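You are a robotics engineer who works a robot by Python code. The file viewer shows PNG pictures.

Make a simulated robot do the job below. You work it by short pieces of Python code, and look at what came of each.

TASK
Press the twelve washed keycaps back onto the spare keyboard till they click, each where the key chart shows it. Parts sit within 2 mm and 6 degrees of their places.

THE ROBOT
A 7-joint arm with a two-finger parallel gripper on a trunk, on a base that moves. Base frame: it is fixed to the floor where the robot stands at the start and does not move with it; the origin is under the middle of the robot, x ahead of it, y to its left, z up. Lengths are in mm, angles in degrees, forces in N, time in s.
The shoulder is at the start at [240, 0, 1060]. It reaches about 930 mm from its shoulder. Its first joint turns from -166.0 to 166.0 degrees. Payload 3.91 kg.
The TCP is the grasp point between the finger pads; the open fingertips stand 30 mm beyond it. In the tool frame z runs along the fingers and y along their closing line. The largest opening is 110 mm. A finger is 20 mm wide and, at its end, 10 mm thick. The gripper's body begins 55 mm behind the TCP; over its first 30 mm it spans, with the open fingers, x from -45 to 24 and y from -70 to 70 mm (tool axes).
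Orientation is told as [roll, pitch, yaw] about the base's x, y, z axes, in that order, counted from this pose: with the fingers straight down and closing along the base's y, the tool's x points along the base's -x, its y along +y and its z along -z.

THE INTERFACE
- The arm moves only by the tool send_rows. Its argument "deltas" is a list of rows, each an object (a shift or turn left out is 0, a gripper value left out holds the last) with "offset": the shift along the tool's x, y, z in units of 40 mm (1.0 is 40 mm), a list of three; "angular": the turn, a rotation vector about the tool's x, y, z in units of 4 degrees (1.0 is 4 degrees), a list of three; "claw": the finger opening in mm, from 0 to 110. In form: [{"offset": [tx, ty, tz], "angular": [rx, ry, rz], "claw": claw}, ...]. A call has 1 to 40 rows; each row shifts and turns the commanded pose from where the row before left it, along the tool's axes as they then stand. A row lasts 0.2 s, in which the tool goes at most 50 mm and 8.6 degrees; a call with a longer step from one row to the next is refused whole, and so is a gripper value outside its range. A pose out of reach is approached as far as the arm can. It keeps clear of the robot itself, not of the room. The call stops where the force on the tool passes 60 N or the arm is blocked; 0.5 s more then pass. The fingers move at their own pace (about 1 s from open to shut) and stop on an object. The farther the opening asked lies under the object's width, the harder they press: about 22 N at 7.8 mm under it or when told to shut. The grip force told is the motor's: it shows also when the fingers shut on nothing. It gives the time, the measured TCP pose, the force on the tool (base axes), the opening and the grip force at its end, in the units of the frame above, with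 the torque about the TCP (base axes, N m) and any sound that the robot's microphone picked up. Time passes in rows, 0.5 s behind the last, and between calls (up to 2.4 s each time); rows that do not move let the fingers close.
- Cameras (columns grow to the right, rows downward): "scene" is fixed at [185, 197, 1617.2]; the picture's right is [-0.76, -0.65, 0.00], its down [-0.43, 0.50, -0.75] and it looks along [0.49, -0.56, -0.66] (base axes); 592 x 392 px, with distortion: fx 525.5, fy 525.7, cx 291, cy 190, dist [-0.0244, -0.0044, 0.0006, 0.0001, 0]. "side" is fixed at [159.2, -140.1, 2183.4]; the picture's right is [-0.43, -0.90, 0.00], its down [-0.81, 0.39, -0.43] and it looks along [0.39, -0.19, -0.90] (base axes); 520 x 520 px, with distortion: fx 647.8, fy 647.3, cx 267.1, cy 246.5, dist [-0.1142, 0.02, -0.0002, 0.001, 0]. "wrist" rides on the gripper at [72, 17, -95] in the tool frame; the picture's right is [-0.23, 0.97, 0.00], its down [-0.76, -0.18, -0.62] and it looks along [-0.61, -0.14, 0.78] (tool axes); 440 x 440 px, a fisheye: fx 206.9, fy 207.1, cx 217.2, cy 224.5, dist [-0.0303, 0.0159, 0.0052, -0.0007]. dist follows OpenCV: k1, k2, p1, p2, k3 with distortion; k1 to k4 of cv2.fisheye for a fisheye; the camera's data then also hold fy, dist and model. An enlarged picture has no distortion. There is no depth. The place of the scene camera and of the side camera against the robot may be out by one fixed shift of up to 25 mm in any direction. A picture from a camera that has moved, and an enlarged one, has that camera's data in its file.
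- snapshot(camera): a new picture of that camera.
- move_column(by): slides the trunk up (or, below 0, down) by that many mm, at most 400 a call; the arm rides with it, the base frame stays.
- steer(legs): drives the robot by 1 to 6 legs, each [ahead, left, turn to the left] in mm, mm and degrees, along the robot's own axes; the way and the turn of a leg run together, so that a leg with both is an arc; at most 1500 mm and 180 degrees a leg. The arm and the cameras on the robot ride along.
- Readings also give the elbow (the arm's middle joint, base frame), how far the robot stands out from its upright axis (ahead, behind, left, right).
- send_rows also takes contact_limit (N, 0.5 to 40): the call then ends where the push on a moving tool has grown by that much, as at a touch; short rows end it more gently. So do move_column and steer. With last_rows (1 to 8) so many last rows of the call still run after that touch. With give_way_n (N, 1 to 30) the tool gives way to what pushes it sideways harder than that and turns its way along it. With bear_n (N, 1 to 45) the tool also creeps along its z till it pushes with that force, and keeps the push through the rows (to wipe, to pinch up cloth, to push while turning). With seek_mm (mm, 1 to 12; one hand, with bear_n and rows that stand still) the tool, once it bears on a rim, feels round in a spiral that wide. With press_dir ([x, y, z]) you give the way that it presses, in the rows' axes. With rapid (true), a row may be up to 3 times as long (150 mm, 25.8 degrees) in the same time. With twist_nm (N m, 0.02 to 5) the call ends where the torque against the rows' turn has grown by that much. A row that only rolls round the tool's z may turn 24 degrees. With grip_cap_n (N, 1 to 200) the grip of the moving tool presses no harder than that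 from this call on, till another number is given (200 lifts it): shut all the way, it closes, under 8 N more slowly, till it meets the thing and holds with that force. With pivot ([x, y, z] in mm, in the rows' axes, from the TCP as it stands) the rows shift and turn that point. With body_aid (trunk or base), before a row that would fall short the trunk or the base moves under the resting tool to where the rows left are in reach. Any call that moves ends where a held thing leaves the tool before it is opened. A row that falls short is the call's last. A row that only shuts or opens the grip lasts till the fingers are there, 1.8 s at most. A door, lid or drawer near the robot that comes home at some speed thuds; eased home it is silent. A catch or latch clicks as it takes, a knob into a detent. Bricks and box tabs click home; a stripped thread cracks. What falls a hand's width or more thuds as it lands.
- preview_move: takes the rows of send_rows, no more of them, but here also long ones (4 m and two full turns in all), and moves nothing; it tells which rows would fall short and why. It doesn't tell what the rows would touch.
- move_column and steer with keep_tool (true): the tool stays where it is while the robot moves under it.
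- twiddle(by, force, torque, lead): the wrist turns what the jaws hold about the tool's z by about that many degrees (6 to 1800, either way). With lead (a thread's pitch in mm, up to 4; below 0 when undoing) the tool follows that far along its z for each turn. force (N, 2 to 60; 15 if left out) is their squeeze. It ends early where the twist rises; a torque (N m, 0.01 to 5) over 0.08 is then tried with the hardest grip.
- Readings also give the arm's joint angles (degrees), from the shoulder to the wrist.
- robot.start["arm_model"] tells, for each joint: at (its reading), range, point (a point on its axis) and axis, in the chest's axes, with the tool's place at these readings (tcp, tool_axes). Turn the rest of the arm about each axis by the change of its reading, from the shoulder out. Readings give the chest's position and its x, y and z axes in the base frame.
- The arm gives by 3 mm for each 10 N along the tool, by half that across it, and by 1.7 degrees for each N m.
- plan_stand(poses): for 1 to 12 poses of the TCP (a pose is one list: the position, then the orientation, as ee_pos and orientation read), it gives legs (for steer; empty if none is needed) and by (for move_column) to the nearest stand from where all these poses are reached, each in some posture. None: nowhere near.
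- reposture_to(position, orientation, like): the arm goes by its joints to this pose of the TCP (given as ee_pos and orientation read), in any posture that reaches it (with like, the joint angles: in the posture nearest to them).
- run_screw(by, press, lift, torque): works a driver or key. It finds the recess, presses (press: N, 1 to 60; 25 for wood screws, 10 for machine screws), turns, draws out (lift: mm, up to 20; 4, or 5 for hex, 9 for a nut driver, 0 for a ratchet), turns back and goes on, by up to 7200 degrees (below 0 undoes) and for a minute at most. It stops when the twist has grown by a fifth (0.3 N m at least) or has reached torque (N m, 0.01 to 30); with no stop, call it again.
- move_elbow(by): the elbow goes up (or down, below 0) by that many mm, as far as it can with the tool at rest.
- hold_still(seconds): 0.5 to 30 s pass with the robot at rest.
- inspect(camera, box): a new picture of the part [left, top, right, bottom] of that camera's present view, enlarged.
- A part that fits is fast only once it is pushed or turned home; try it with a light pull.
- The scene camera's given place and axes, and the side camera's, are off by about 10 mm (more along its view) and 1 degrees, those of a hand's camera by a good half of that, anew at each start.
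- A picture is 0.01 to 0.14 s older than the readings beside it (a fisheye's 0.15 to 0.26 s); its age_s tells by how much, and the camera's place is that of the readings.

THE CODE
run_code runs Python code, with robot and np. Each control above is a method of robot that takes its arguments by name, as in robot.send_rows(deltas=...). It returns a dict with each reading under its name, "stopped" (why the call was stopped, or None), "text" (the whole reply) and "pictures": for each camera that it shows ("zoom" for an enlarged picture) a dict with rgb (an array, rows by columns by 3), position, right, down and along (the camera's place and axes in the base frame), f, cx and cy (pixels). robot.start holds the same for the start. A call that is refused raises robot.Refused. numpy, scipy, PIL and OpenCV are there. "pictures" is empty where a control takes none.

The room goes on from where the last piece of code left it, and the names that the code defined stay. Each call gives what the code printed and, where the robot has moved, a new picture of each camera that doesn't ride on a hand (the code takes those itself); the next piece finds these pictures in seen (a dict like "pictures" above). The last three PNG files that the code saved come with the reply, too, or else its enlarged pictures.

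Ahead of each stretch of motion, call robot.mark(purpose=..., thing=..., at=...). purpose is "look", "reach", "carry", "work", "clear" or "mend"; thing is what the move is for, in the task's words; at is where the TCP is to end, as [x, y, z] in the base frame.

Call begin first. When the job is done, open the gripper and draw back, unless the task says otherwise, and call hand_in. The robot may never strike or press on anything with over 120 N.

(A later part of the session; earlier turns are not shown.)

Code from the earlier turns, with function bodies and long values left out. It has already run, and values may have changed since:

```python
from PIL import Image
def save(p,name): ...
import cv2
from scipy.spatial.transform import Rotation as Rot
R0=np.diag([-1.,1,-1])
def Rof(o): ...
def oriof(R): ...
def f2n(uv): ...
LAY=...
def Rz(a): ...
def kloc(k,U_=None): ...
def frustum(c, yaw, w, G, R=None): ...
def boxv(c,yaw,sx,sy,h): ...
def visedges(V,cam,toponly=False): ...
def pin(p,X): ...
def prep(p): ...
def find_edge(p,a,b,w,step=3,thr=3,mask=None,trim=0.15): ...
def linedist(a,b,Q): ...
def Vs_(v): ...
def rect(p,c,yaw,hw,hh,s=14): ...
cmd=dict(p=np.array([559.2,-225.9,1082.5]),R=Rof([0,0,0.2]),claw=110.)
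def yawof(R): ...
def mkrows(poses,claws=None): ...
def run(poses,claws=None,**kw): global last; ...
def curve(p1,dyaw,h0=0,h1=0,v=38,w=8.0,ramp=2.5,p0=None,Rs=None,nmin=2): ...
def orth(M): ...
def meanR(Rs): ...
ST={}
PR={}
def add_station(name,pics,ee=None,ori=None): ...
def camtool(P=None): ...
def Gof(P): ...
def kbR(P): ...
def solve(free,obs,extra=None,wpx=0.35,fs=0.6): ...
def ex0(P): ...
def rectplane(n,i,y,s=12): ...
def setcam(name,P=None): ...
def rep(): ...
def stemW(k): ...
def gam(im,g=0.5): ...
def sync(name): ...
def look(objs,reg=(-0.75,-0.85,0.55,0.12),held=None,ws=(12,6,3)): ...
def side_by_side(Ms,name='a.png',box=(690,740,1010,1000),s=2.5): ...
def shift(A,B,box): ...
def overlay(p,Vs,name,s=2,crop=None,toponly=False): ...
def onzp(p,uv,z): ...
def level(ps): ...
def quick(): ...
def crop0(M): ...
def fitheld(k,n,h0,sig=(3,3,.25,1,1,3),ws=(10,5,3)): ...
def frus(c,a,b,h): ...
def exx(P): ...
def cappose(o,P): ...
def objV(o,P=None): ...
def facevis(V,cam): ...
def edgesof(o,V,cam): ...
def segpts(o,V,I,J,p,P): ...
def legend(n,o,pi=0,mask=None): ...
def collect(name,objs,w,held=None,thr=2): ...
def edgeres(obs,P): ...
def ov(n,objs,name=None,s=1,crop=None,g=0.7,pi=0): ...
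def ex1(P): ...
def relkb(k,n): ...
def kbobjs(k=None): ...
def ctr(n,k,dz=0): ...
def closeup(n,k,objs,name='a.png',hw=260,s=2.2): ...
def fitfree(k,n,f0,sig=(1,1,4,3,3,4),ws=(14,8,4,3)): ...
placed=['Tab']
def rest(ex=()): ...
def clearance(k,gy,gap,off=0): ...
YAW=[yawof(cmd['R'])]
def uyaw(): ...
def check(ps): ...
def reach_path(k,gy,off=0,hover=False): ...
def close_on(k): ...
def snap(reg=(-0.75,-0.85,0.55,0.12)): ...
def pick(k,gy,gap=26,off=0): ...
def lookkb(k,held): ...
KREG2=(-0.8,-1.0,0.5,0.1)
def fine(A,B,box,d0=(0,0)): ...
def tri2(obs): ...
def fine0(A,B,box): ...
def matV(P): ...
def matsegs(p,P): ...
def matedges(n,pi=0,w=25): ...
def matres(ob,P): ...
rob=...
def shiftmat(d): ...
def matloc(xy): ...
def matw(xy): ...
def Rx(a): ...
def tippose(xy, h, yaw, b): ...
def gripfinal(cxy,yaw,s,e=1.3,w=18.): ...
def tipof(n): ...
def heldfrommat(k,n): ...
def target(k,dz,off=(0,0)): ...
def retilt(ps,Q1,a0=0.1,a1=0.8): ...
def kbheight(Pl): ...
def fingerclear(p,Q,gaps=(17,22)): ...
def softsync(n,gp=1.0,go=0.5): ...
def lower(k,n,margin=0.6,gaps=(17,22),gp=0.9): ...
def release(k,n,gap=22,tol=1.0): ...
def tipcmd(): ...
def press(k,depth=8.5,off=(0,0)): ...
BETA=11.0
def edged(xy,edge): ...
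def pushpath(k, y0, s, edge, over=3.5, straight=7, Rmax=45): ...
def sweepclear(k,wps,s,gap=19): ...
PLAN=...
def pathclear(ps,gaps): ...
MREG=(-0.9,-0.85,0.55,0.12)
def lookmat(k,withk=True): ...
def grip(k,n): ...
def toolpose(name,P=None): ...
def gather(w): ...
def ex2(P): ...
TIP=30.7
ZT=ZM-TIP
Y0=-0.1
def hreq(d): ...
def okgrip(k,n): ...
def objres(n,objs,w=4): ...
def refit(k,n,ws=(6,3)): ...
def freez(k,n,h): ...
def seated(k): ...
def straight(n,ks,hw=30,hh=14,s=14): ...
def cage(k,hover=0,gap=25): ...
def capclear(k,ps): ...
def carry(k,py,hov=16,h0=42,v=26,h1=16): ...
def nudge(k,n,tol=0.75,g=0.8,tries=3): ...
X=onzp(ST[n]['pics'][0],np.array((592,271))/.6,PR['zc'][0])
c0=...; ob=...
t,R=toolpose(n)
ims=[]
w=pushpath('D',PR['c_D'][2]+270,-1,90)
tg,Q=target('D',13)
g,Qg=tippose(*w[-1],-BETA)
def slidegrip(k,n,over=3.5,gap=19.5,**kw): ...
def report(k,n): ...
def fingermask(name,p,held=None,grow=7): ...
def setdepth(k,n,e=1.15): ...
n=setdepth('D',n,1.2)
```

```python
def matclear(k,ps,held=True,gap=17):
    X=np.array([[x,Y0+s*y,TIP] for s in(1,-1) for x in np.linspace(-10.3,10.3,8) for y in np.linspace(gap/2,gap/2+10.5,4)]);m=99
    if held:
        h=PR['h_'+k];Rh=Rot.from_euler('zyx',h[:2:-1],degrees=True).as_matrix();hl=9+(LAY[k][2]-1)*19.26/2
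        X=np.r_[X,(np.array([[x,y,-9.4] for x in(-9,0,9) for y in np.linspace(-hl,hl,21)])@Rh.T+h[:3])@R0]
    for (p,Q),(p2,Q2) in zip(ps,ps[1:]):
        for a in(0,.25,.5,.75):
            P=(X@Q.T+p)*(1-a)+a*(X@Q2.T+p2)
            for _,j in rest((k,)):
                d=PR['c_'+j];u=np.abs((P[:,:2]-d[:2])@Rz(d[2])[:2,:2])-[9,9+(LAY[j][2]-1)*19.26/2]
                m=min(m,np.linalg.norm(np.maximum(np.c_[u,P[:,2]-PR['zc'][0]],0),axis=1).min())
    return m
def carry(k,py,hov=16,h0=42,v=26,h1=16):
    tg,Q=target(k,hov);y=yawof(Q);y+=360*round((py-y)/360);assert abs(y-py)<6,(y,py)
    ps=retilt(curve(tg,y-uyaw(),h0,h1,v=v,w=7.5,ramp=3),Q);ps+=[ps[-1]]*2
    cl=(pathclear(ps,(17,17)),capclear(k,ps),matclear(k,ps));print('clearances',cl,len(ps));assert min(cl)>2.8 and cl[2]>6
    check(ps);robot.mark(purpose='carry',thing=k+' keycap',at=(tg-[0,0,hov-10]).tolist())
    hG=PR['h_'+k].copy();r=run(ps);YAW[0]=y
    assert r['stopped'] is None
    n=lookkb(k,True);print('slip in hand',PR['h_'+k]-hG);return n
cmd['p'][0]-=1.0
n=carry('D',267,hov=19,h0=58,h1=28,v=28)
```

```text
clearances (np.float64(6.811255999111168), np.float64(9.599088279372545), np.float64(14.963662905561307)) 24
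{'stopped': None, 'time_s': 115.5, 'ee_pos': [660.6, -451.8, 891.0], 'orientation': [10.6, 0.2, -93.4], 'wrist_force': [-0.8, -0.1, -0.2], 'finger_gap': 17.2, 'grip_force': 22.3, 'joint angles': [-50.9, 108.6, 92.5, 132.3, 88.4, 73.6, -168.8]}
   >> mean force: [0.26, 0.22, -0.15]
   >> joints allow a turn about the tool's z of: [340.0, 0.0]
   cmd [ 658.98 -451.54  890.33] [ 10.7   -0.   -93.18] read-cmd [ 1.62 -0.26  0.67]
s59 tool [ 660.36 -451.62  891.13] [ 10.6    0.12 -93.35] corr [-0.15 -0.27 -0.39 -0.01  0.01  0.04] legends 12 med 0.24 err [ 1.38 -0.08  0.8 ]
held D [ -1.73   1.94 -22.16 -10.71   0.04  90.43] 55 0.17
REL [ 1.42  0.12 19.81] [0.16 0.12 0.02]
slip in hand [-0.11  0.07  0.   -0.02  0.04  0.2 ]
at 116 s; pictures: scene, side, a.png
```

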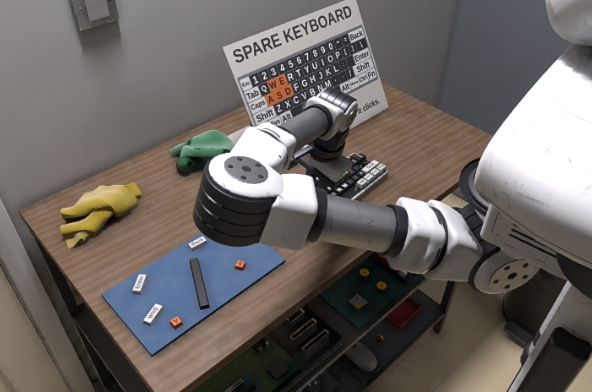

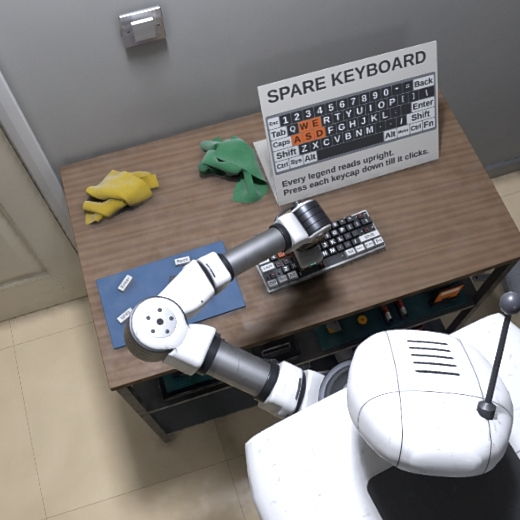

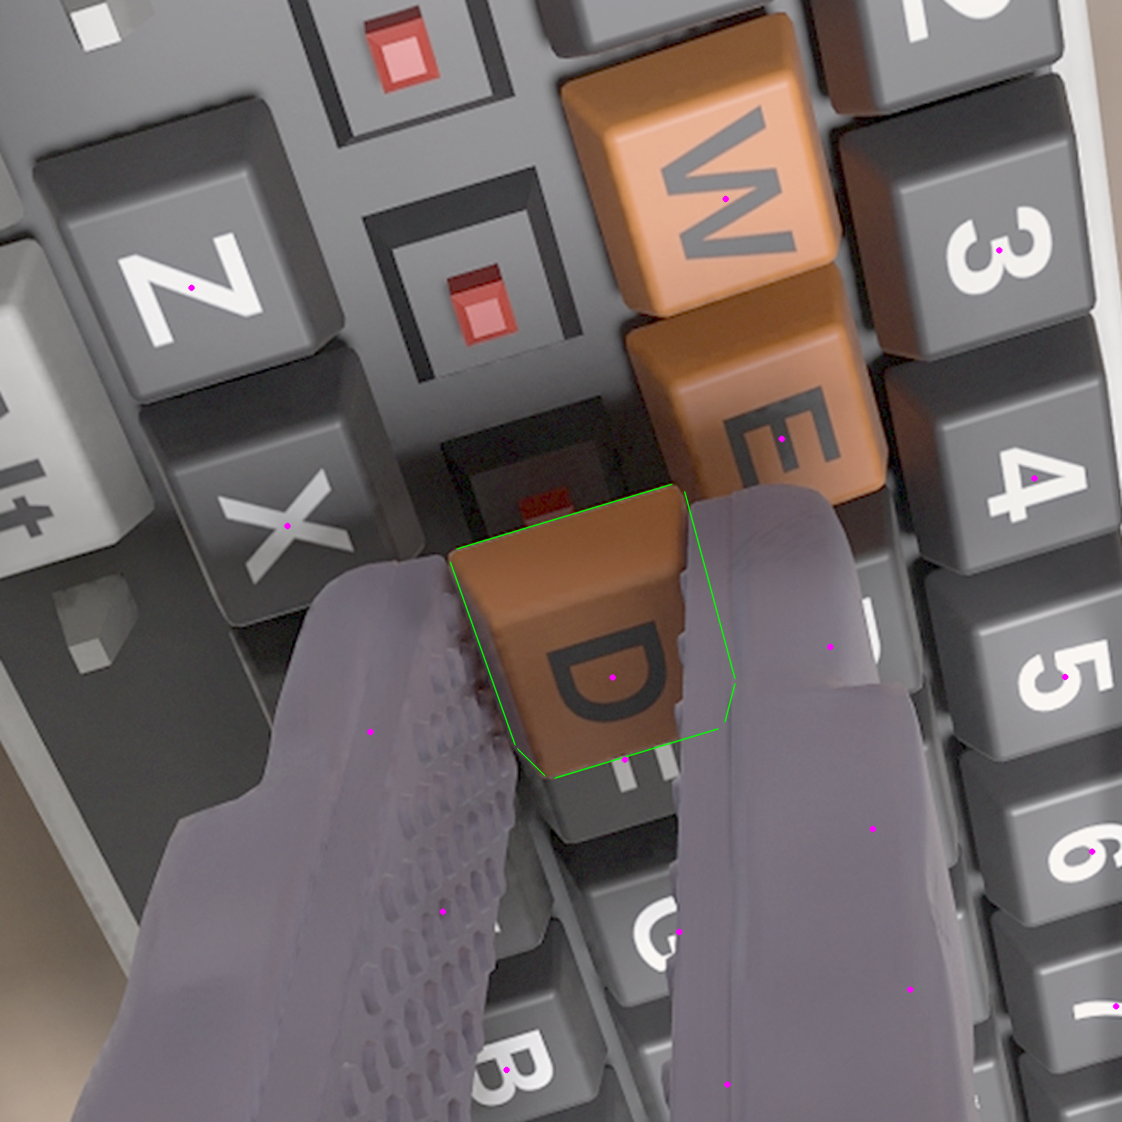

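```python
n=lower('D',n,margin=.4,gaps=(17,21),gp=.75);n=nudge('D',n,tol=.55);n=release('D',n,gap=21,tol=.7)
```

```text
release height 12.98595003850774
{'stopped': None, 'time_s': 116.9, 'ee_pos': [658.9, -451.8, 885.2], 'orientation': [10.6, 0.2, -93.4], 'wrist_force': [-0.9, -0.3, 0.5], 'finger_gap': 17.2, 'grip_force': 22.0, 'joint angles': [-50.7, 108.2, 93.5, 132.6, 89.5, 73.1, -169.3]}
   >> mean force: [0.03, -0.39, -0.22]
   >> joints allow a turn about the tool's z of: [340.0, 0.0]
   cmd [ 658.9  -451.61  884.3 ] [ 10.71  -0.04 -93.37] read-cmd [ 0.   -0.19  0.9 ]
s60 tool [ 659.01 -451.39  884.18] [ 10.56   0.14 -93.4 ] corr [ 0.36 -0.01  0.07 -0.   -0.02  0.02] legends 12 med 0.18 err [ 0.11  0.21 -0.12]
held D [ -1.73   1.97 -22.16 -10.72   0.08  90.47] 54 0.1
REL [ 0.07  0.28 12.86] [0.22 0.16 0.02]
{'stopped': None, 'time_s': 117.7, 'ee_pos': [658.9, -451.8, 885.1], 'orientation': [10.6, 0.2, -93.4], 'wrist_force': [0.4, 0.5, 0.9], 'finger_gap': 20.7, 'grip_force': 0.1, 'joint angles': [-50.7, 108.2, 93.5, 132.7, 89.5, 73.1, -169.3]}
   >> mean force: [0.31, 0.04, 0.58]
   >> joints allow a turn about the tool's z of: [340.0, 0.0]
   cmd [ 658.9  -451.61  884.3 ] [ 10.71  -0.04 -93.37] read-cmd [ 0.   -0.19  0.8 ]
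s61 tool [ 659.02 -451.36  884.3 ] [ 10.57   0.14 -93.4 ] corr [ 0.37 -0.02  0.29 -0.01 -0.02  0.02] legends 12 med 0.12 err [ 0.13  0.25 -0.  ]
free D [ 0.18 -0.01  1.62  0.02  0.01  0.09] 35 0.03
at 118 s; pictures: scene, side, a.png
```

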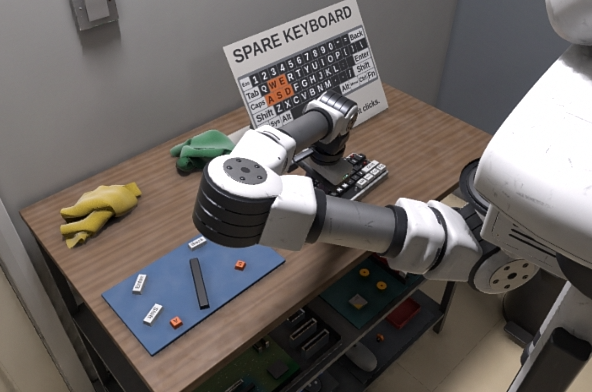

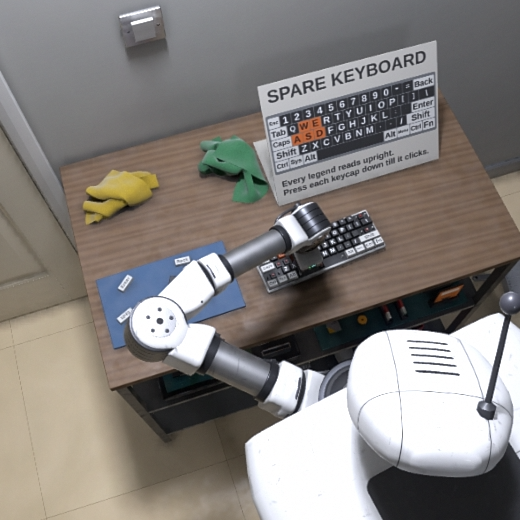

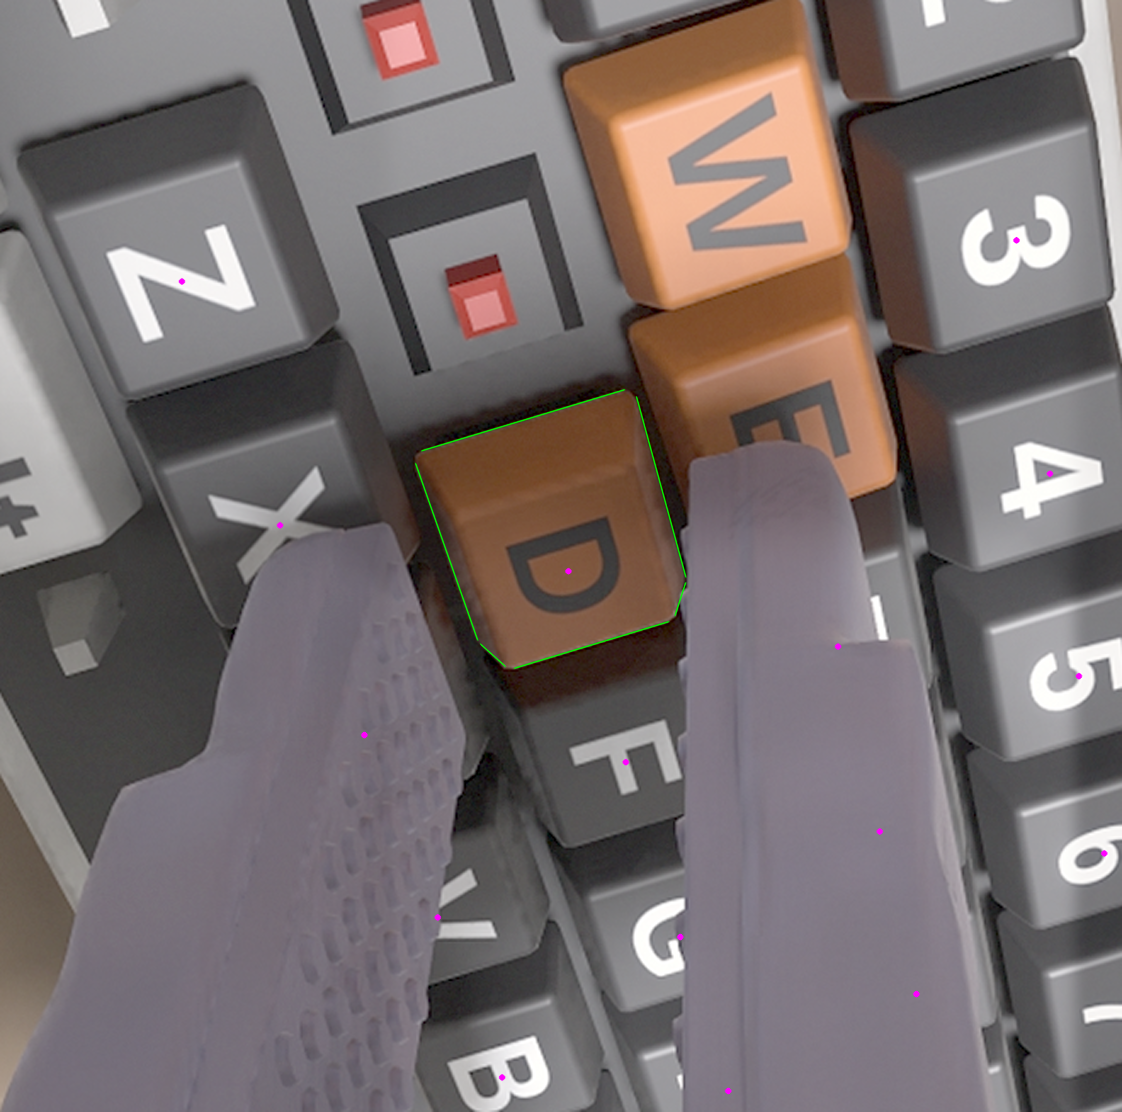

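```python
assert seated('D');softsync(n,.5,.3);n=press('D',depth=8)
assert 'D' in placed
save(np.array(Image.open('a.png')),'b.png')
PLAN['S']=(180,-1,180,177)
y0=PR['c_S'][2]+180;print(y0,uyaw(),sweepclear('S',[(PR['c_S'][:2],0,y0)],-1,25),sweepclear('S',pushpath('S',y0,-1,180),-1))
n=cage('S')
c=PR['c_S'];save(gam(rect(ST[n]['pics'][0],np.r_[c[:2],PR['zc'][0]],c[2],10,10,20)),'c.png')
```

```text
{'stopped': None, 'time_s': 120.2, 'ee_pos': [664.1, -451.2, 880.4], 'orientation': [0.6, 0.0, -92.9], 'wrist_force': [-0.9, 0.7, 20.1], 'finger_gap': 0.0, 'grip_force': 17.8, 'joint angles': [-48.0, 106.2, 94.5, 124.9, 79.5, 77.0, -162.0]}
   >> joints allow a turn about the tool's z of: [330.0, -10.0]
   >> heard: snap
   cmd [ 665.12 -450.26  872.6 ] [  0.     0.   -92.94] read-cmd [-1.02 -0.94  7.8 ]
s62 tool [ 665.07 -450.87  880.58] [  0.53  -0.06 -92.88] corr [ 0.34 -0.22 -0.08  0.01  0.    0.02] legends 14 med 0.17 err [-0.05 -0.62  7.98]
tip rel [ 0.27 -0.65 -0.02]
PLACED ['Tab', 'E', 'W', 'Caps', 'D']
290.38343667737644 267.05537774201866 (48.8, 'Space') (53.5, 'Space')
keyboard clearance 8.73671786575317 17
{'stopped': None, 'time_s': 123.8, 'ee_pos': [664.9, -241.1, 862.8], 'orientation': [10.9, -0.1, -69.6], 'wrist_force': [0.4, -0.3, 0.6], 'finger_gap': 25.0, 'grip_force': 0.0, 'joint angles': [-80.8, 106.1, 96.8, 131.4, 92.7, 70.7, -161.9]}
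   >> mean force: [0.12, 0.06, -0.09]
   >> joints allow a turn about the tool's z of: [330.0, -10.0]
   cmd [ 664.24 -239.34  863.66] [ 11.     0.   -69.62] read-cmd [ 0.66 -1.76 -0.86]
s63 tool [ 663.93 -240.91  863.4 ] [ 10.79  -0.09 -69.62] corr [-0.05 -0.01 -0.1  -0.04  0.03  0.02] n 183 0.74 mat 29 0.51 err [-0.31 -1.57 -0.26]
   tip on mat [-39.49 -76.63] h 5.92
refit S [ 669.64 -237.34  110.38] -> [ 669.54 -237.33  110.97] 83 0.29 legend
   cap in tool [  -1.44    1.41  -27.4   -10.79    0.09 -179.41]
at 124 s; pictures: scene, side, b.png, a.png, c.png
```

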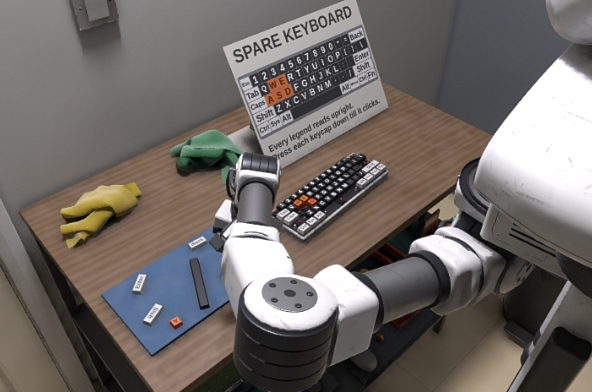

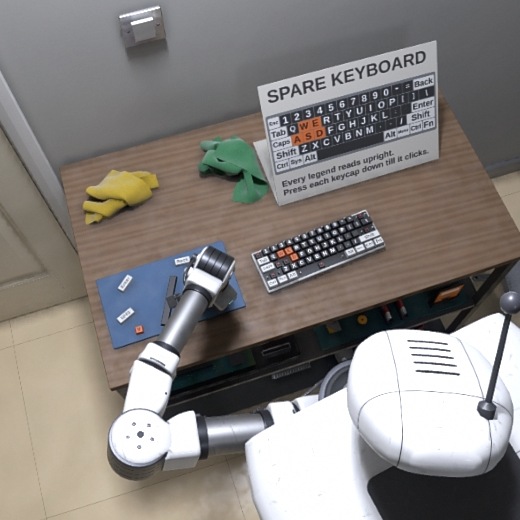

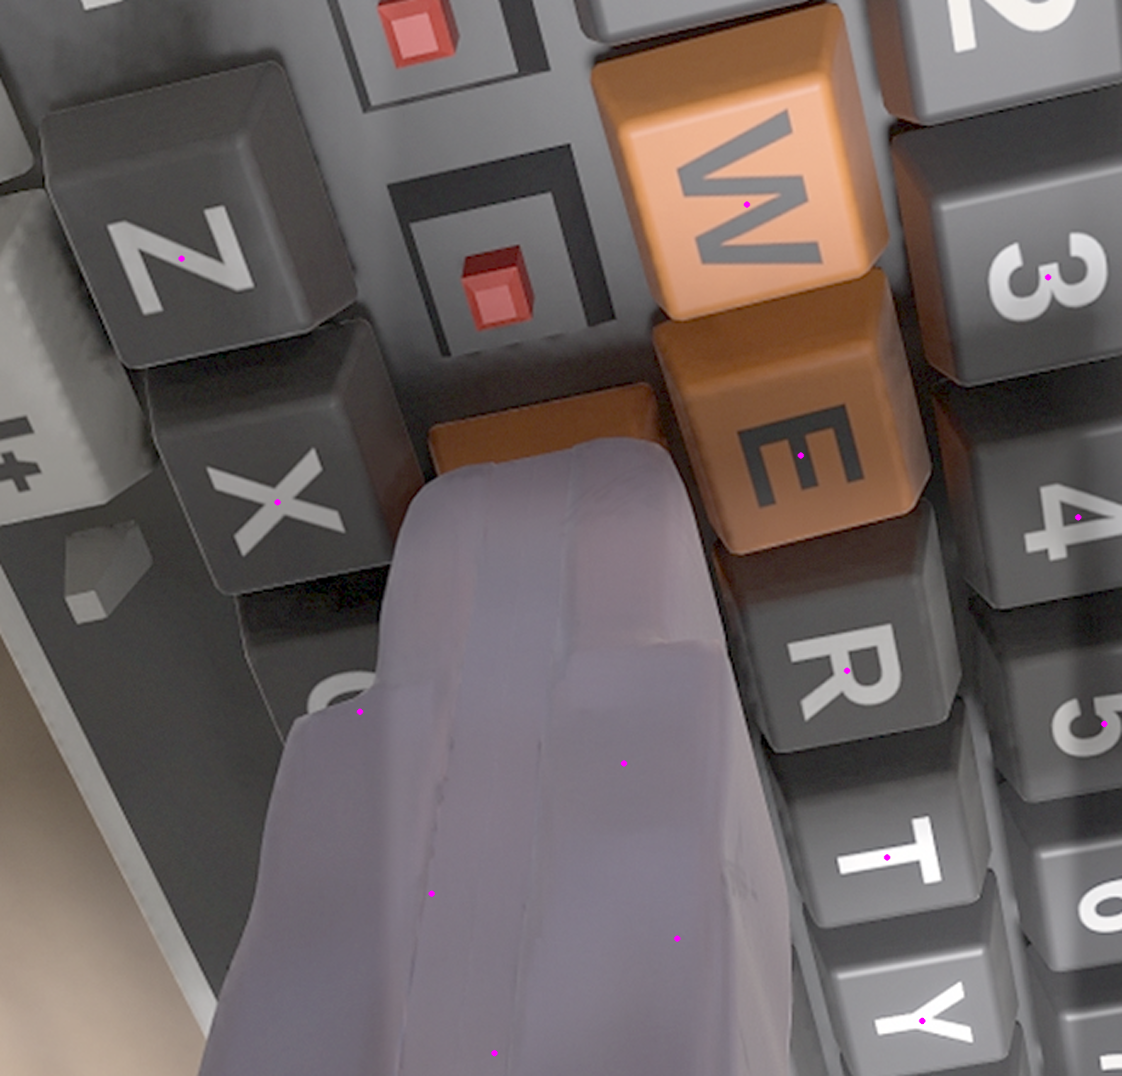

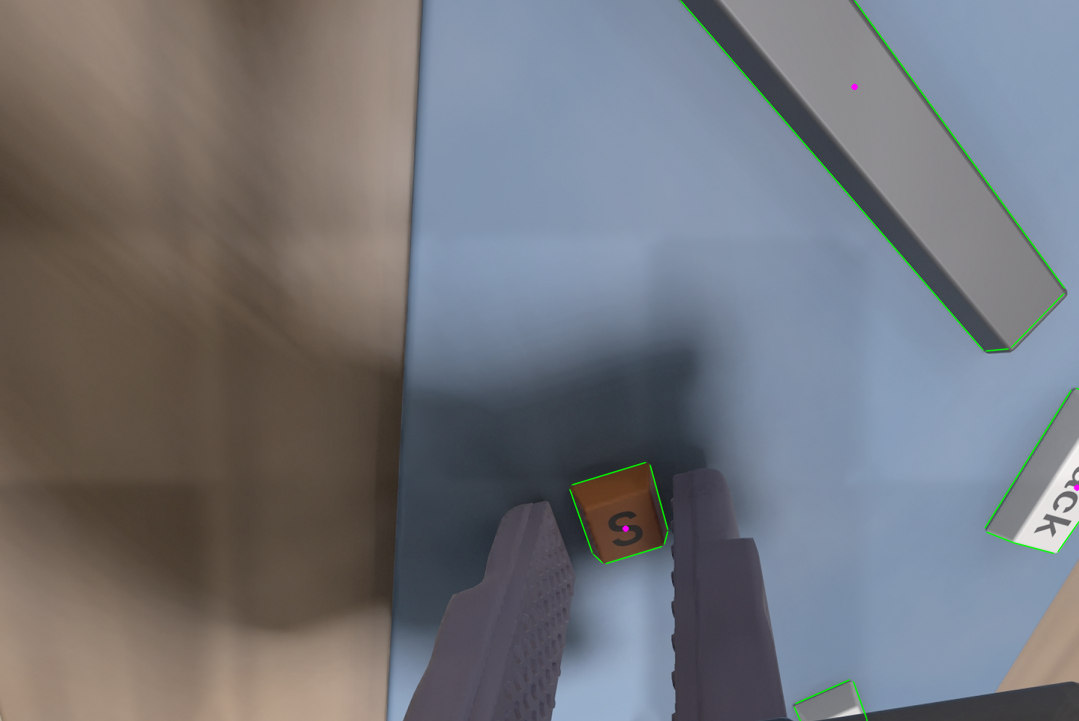

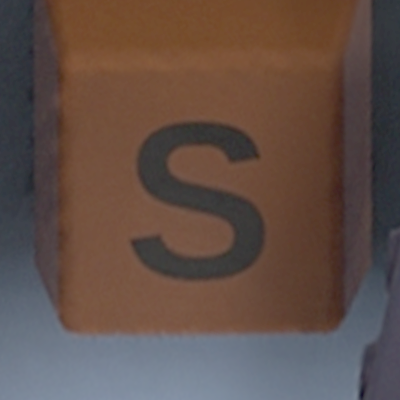

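```python
def edgepick(k,n,**kw):
    n=slidegrip(k,n,**kw)
    e=17.7/2*np.sin(np.radians(BETA))-(tipof(n)[2]-ZT)
    if not 0.7<e<2.3:n=setdepth(k,n,1.3)
    assert okgrip(k,n)
    return grip(k,n)
nG=edgepick('S',n)
```

```text
{'stopped': None, 'time_s': 126.5, 'ee_pos': [623.5, -237.2, 857.1], 'orientation': [10.9, 0.0, -96.5], 'wrist_force': [0.0, -0.2, 0.2], 'finger_gap': 19.1, 'grip_force': 0.0, 'joint angles': [-89.5, 104.6, 96.2, 137.5, 92.1, 66.8, -132.4]}
   >> mean force: [0.2, 0.26, -0.8]
   >> joints allow a turn about the tool's z of: [300.0, -40.0]
   cmd [ 623.28 -237.1   857.86] [ 11.    0.  -96.7] read-cmd [ 0.22 -0.1  -0.76]
s64 tool [ 622.96 -237.06  857.51] [ 10.91  -0.02 -96.43] corr [-0.25 -0.2   0.16 -0.01 -0.01  0.05] n 20 2.58 mat 23 0.36 err [-0.31  0.05 -0.35]
   tip on mat [-79.96 -80.09] h 0.05
refit S [ 629.   -238.87   83.3 ] -> [ 629.37 -237.68   83.58] 50 0.08 legend
   edge distance: tip 5.04 cap 5.76 e 1.64 cap in tool [  -0.1     2.39  -21.61  -10.91    0.02 -179.99]
{'stopped': None, 'time_s': 127.5, 'ee_pos': [623.5, -237.2, 857.5], 'orientation': [10.9, 0.0, -96.5], 'wrist_force': [0.3, 0.7, 1.1], 'finger_gap': 17.0, 'grip_force': 21.4, 'joint angles': [-89.6, 104.6, 96.1, 137.5, 92.1, 66.8, -132.4]}
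   >> mean force: [-0.19, 0.04, 0.39]
   >> joints allow a turn about the tool's z of: [300.0, -40.0]
   cmd [ 623.28 -237.1   857.86] [ 11.    0.  -96.7] read-cmd [ 0.22 -0.1  -0.36]
held S [  -0.27    1.78  -21.46  -10.7    -0.   -179.53] 53 0.13
at 128 s; pictures: scene, side, b.png, c.png
```

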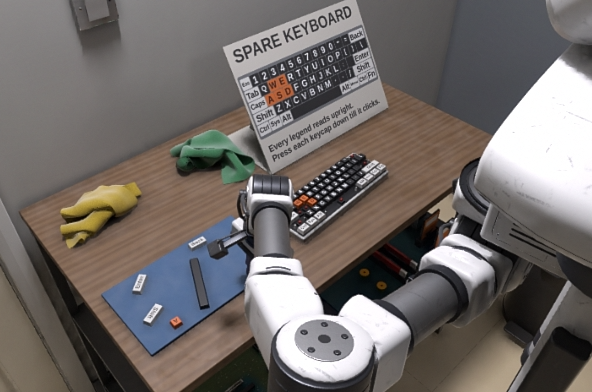

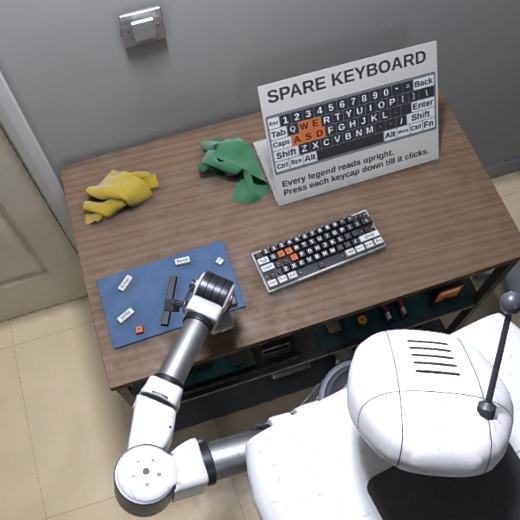

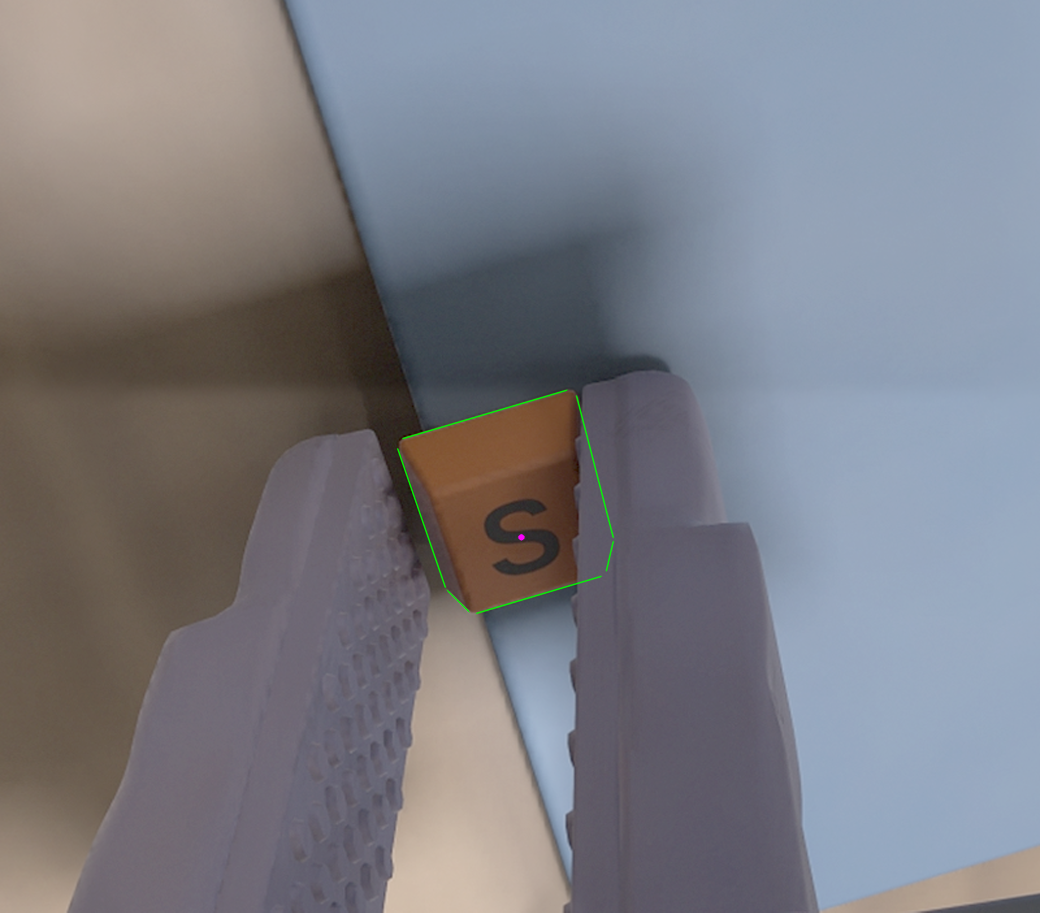

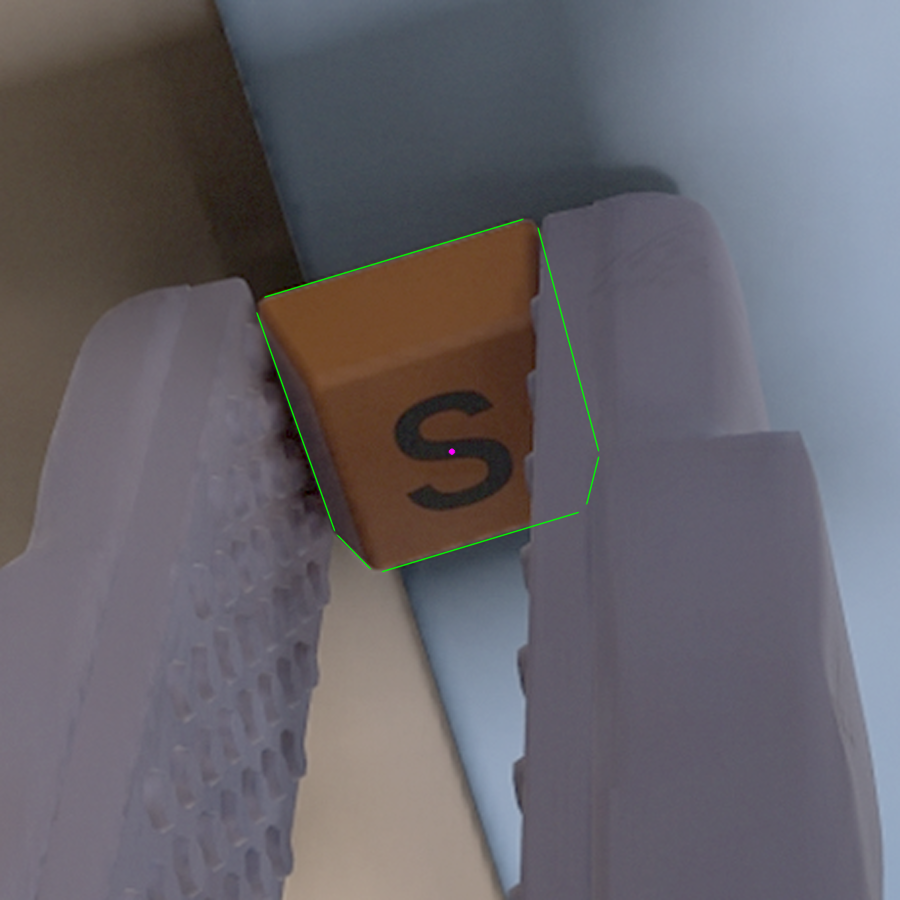

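```python
n=carry('S',177,hov=17)
fitfree('D',n,[0,0,0,0,0,0],sig=(1,1,.5,1,1,6),ws=(10,6,3))
save(np.array(Image.open('a.png')),'b.png')
assert np.abs(relkb('S',n)[0][:2]).max()<3
n=lower('S',n,gp=.75);n=nudge('S',n);n=release('S',n)
```

```text
clearances (np.float64(8.733392836786864), np.float64(7.599088279372489), np.float64(68.47709467847903)) 19
{'stopped': None, 'time_s': 131.5, 'ee_pos': [665.4, -424.5, 887.3], 'orientation': [10.9, 0.1, 176.7], 'wrist_force': [0.1, -0.4, 0.4], 'finger_gap': 17.0, 'grip_force': 22.2, 'joint angles': [-58.7, 98.9, 89.8, 126.1, 77.8, 75.2, -62.8]}
   >> mean force: [0.23, -0.08, -0.24]
   >> joints allow a turn about the tool's z of: [230.0, -120.0]
   cmd [ 666.07 -425.29  887.65] [ 10.7    0.   176.58] read-cmd [-0.67  0.79 -0.35]
s66 tool [ 666.63 -423.41  887.61] [ 10.79   0.09 176.69] corr [ 0.08  0.5  -0.44  0.01  0.   -0.05] legends 18 med 0.23 err [ 0.56  1.89 -0.04]
held S [  -0.29    1.78  -21.46  -10.69    0.02 -179.49] 53 0.15
REL [ 0.52  1.88 16.96] [-0.1  -0.1   0.14]
slip in hand [-0.02 -0.   -0.    0.01  0.02  0.03]
free D [-0.06  0.    0.01 -0.    0.   -0.18] 2 0.04
release height 9.324871414357592
{'stopped': None, 'time_s': 132.9, 'ee_pos': [665.4, -425.7, 879.5], 'orientation': [10.9, 0.1, 176.7], 'wrist_force': [0.3, -0.7, -0.2], 'finger_gap': 17.0, 'grip_force': 22.4, 'joint angles': [-58.3, 98.5, 90.8, 126.2, 78.8, 74.6, -63.1]}
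   >> mean force: [0.11, 0.2, -0.26]
   >> joints allow a turn about the tool's z of: [230.0, -120.0]
   cmd [ 666.07 -425.3   879.98] [ 10.69  -0.02 176.55] read-cmd [-0.67 -0.4  -0.48]
s67 tool [ 666.58 -425.22  880.22] [ 10.86   0.09 176.76] corr [ 0.33 -0.54  0.32 -0.03  0.    0.02] legends 18 med 0.25 err [0.51 0.08 0.24]
held S [  -0.29    1.75  -21.46  -10.69    0.02 -179.43] 29 0.17
REL [0.56 0.07 9.57] [-0.17 -0.1   0.27]
{'stopped': None, 'time_s': 133.9, 'ee_pos': [665.4, -425.7, 879.5], 'orientation': [10.9, 0.1, 176.7], 'wrist_force': [0.2, -0.2, 0.5], 'finger_gap': 22.0, 'grip_force': 0.0, 'joint angles': [-58.3, 98.5, 90.8, 126.2, 78.8, 74.6, -63.1]}
   >> mean force: [0.37, -0.29, -0.09]
   >> joints allow a turn about the tool's z of: [230.0, -120.0]
   cmd [ 666.07 -425.3   879.98] [ 10.69  -0.02 176.55] read-cmd [-0.67 -0.4  -0.48]
s68 tool [ 666.67 -425.17  880.22] [ 10.86   0.09 176.77] corr [ 0.42 -0.48  0.32 -0.03  0.    0.03] legends 17 med 0.26 err [0.6  0.13 0.24]
free S [ 0.01  0.19  0.89 -0.03 -0.07 -0.21] 35 0.08
at 134 s; pictures: scene, side, b.png, a.png
```

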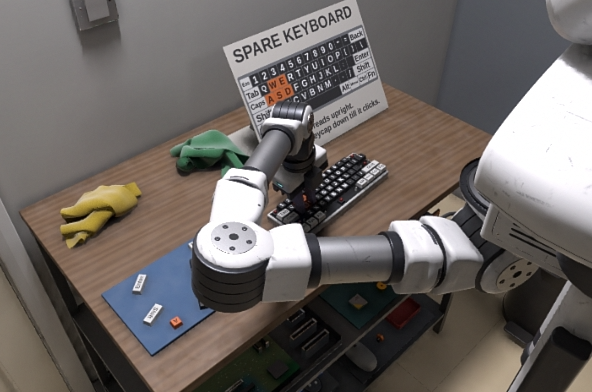

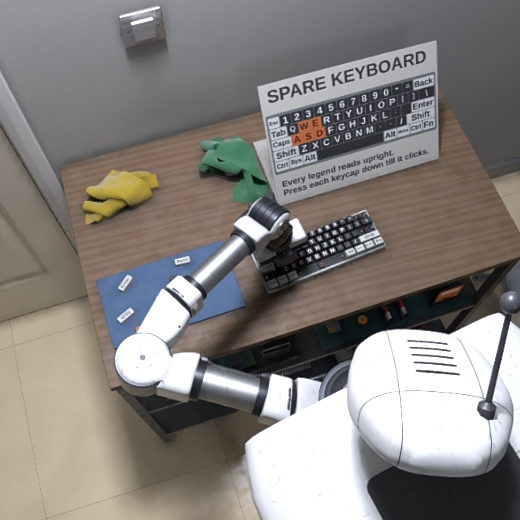

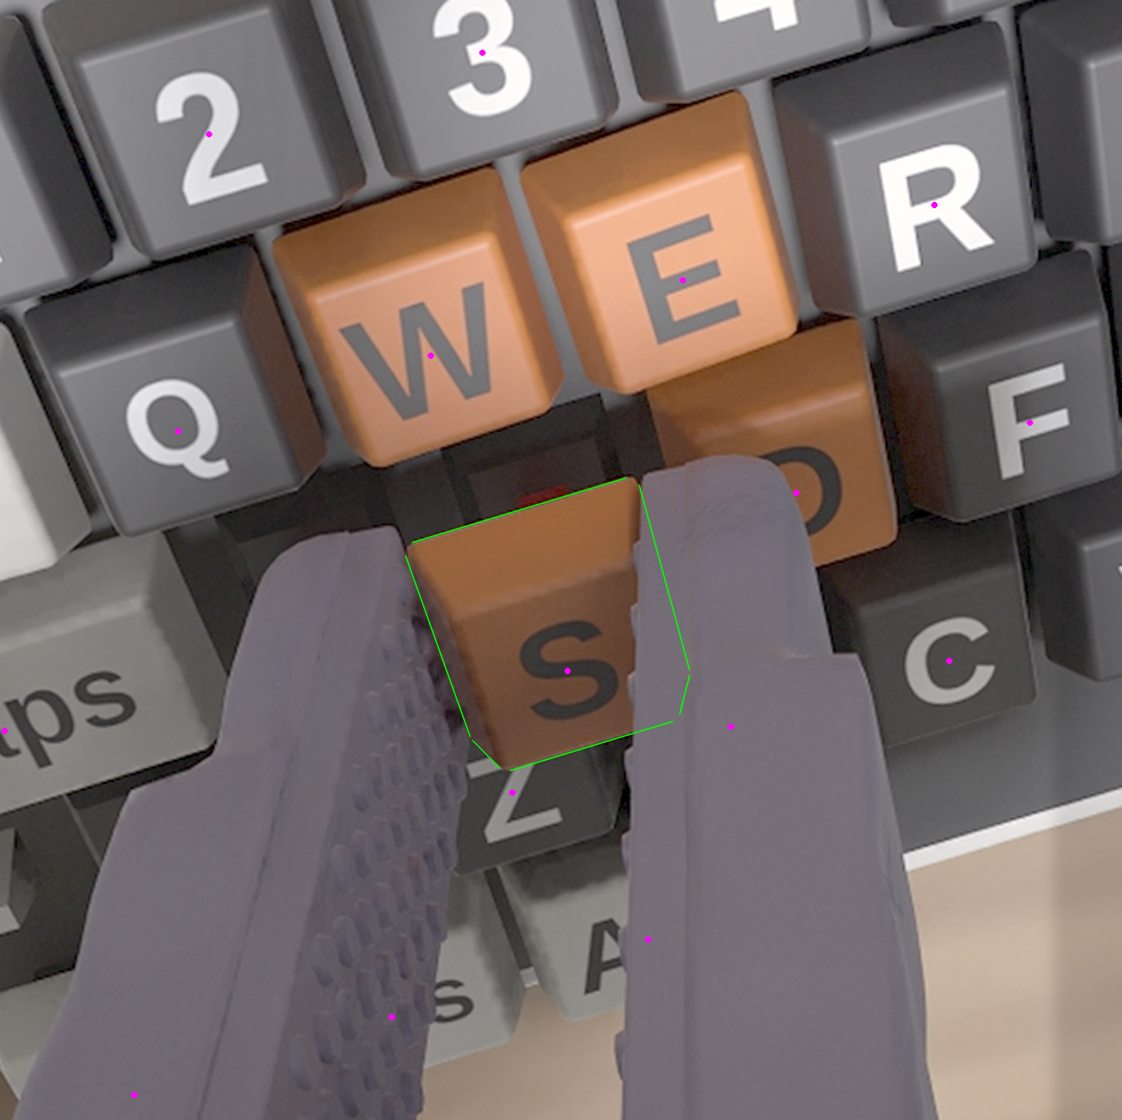

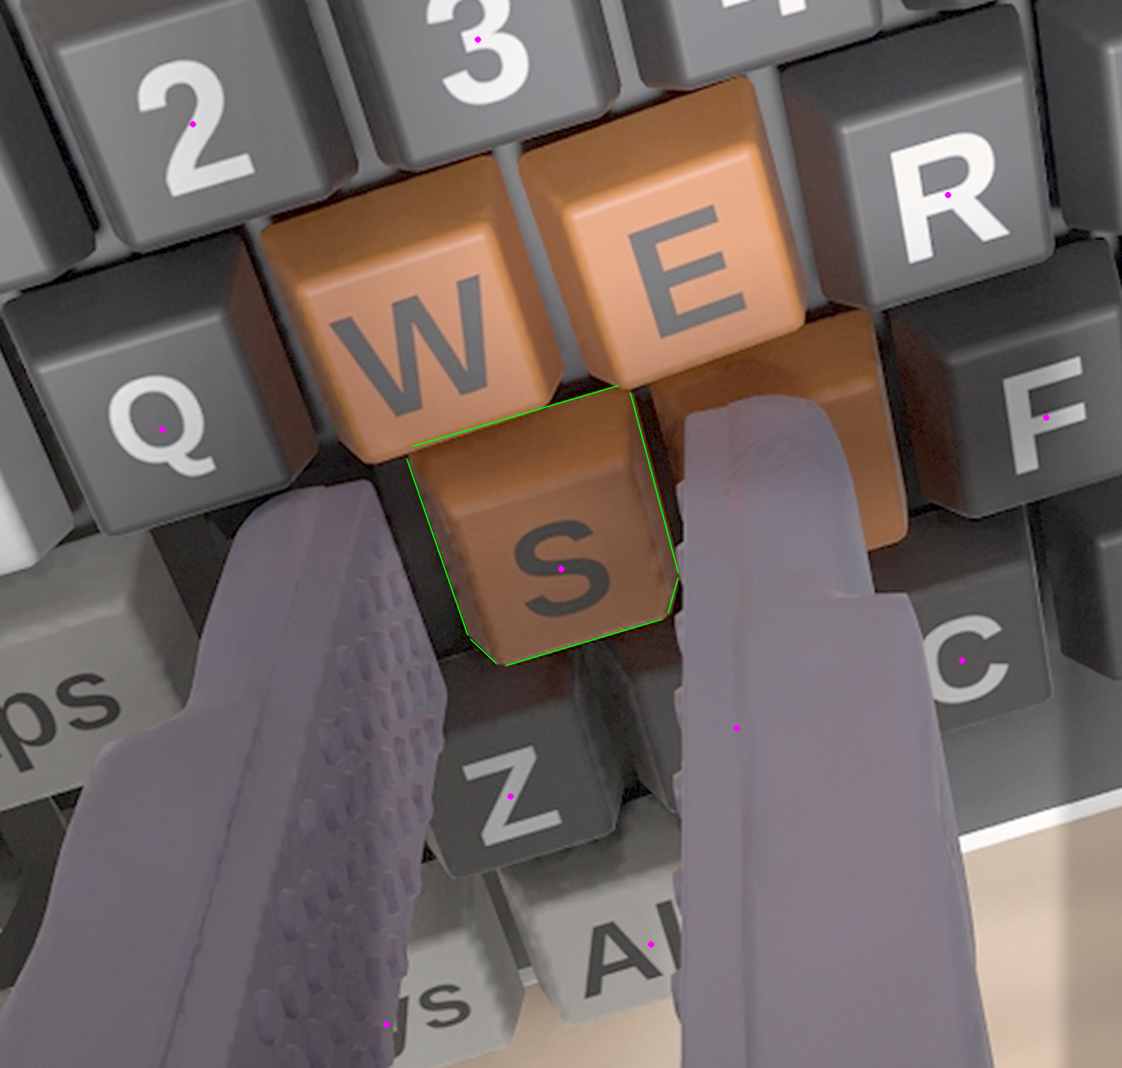

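```python
assert seated('S'); softsync(n,.5,.3); n=press('S',depth=8)
print(placed)
```

```text
{'stopped': None, 'time_s': 136.4, 'ee_pos': [664.7, -432.4, 880.4], 'orientation': [-0.1, 0.5, 177.0], 'wrist_force': [-2.5, 3.5, 20.9], 'finger_gap': 0.0, 'grip_force': 17.3, 'joint angles': [-51.2, 104.1, 93.4, 125.6, 80.7, 79.1, -70.1]}
   >> joints allow a turn about the tool's z of: [240.0, -100.0]
   >> heard: snap
   cmd [ 666.   -431.13  872.6 ] [  0.     0.   177.06] read-cmd [-1.3  -1.27  7.8 ]
s69 tool [ 665.21 -431.86  880.72] [ -0.11   0.44 177.12] corr [-0.09  0.2   0.23 -0.02  0.01  0.  ] legends 16 med 0.28 err [-0.79 -0.73  8.12]
tip rel [-0.51 -0.71  0.12]
PLACED ['Tab', 'E', 'W', 'Caps', 'D', 'S']
['Tab', 'E', 'W', 'Caps', 'D', 'S']
at 136 s; pictures: scene, side, a.png
```

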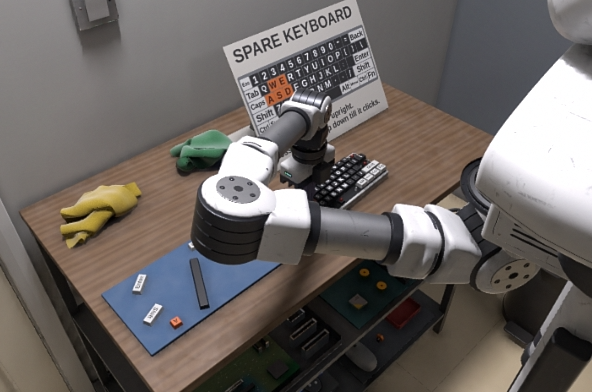

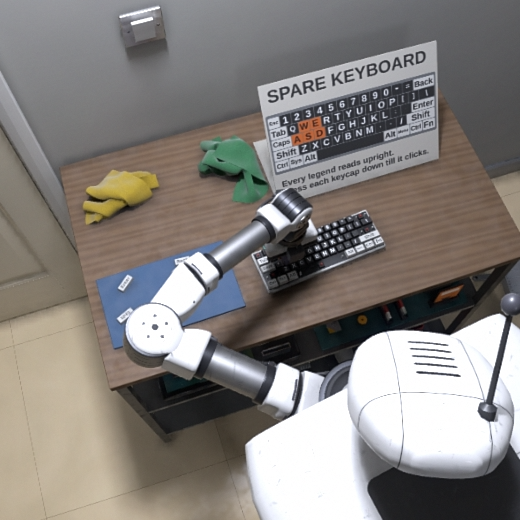

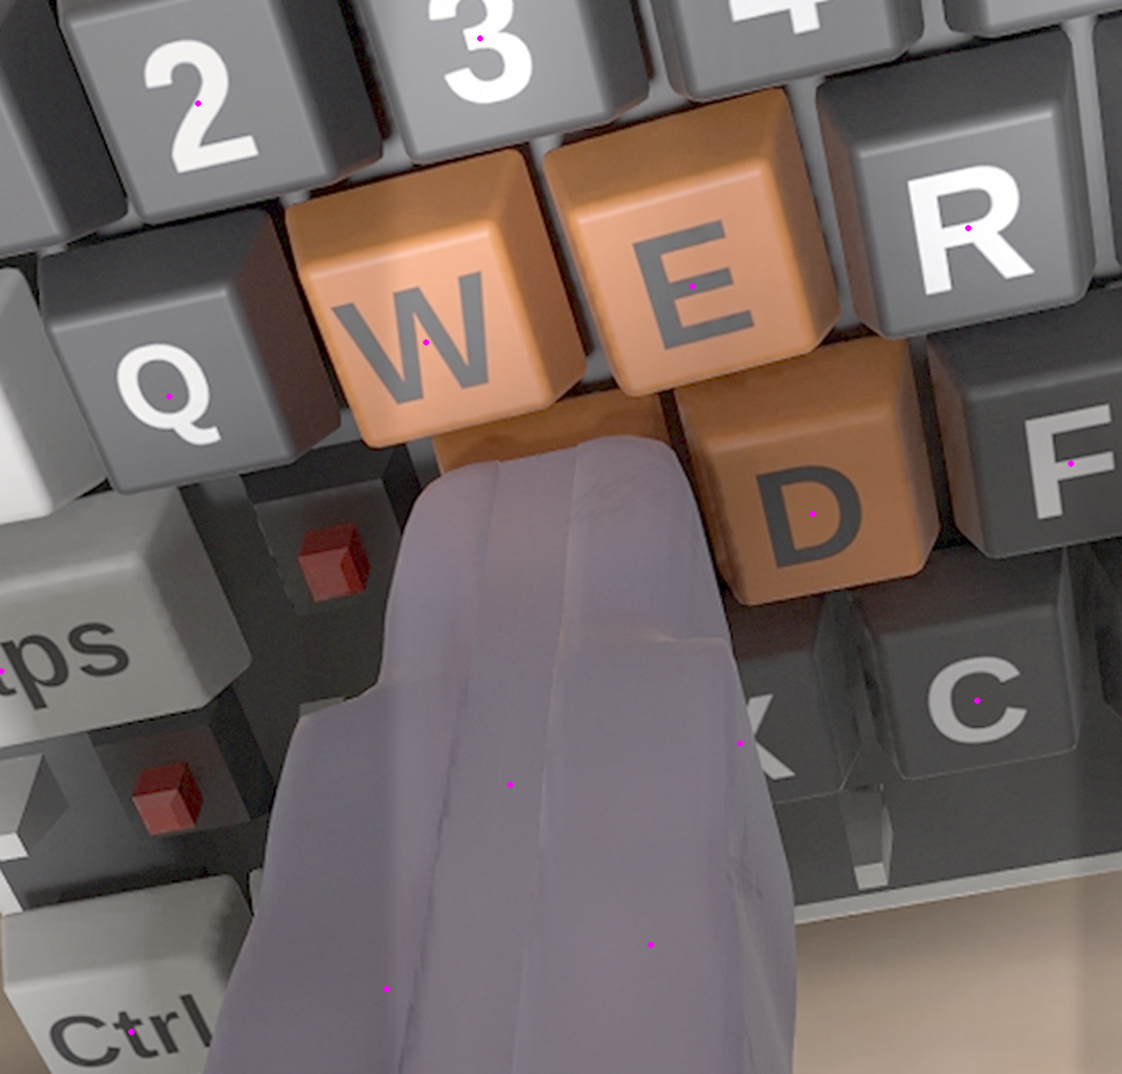

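```python
import inspect as _i
n=cage('Space')
print(MREG,KREG2)
```

```text
keyboard clearance 9.064942867808833 18
{'stopped': None, 'time_s': 140.1, 'ee_pos': [694.7, -164.1, 864.3], 'orientation': [-10.8, -0.2, 147.5], 'wrist_force': [0.0, 0.0, -0.3], 'finger_gap': 25.0, 'grip_force': 0.0, 'joint angles': [-80.9, 102.2, 96.4, 119.6, 93.4, 79.6, -6.6]}
   >> mean force: [0.09, -0.47, 0.08]
   >> joints allow a turn about the tool's z of: [170.0, -160.0]
   cmd [ 695.18 -163.14  863.62] [-11.     0.   147.34] read-cmd [-0.48 -0.96  0.68]
s70 tool [ 694.82 -163.52  863.91] [-10.66  -0.19 147.52] corr [ 0.16  0.66 -0.43 -0.18  0.06  0.01] n 197 2.27 mat 52 0.73 err [-0.36 -0.38  0.29]
   tip on mat [-20.46   6.55] h 6.46
refit Space [ 698.4  -158.13   57.34] -> [ 698.53 -158.7    57.43] 38 0.37 NO legend
   cap in tool [ -0.63  -0.93 -27.82  10.66   0.19 -90.09]
(-0.9, -0.85, 0.55, 0.12) (-0.8, -1.0, 0.5, 0.1)
at 140 s; pictures: scene, side, a.png
```

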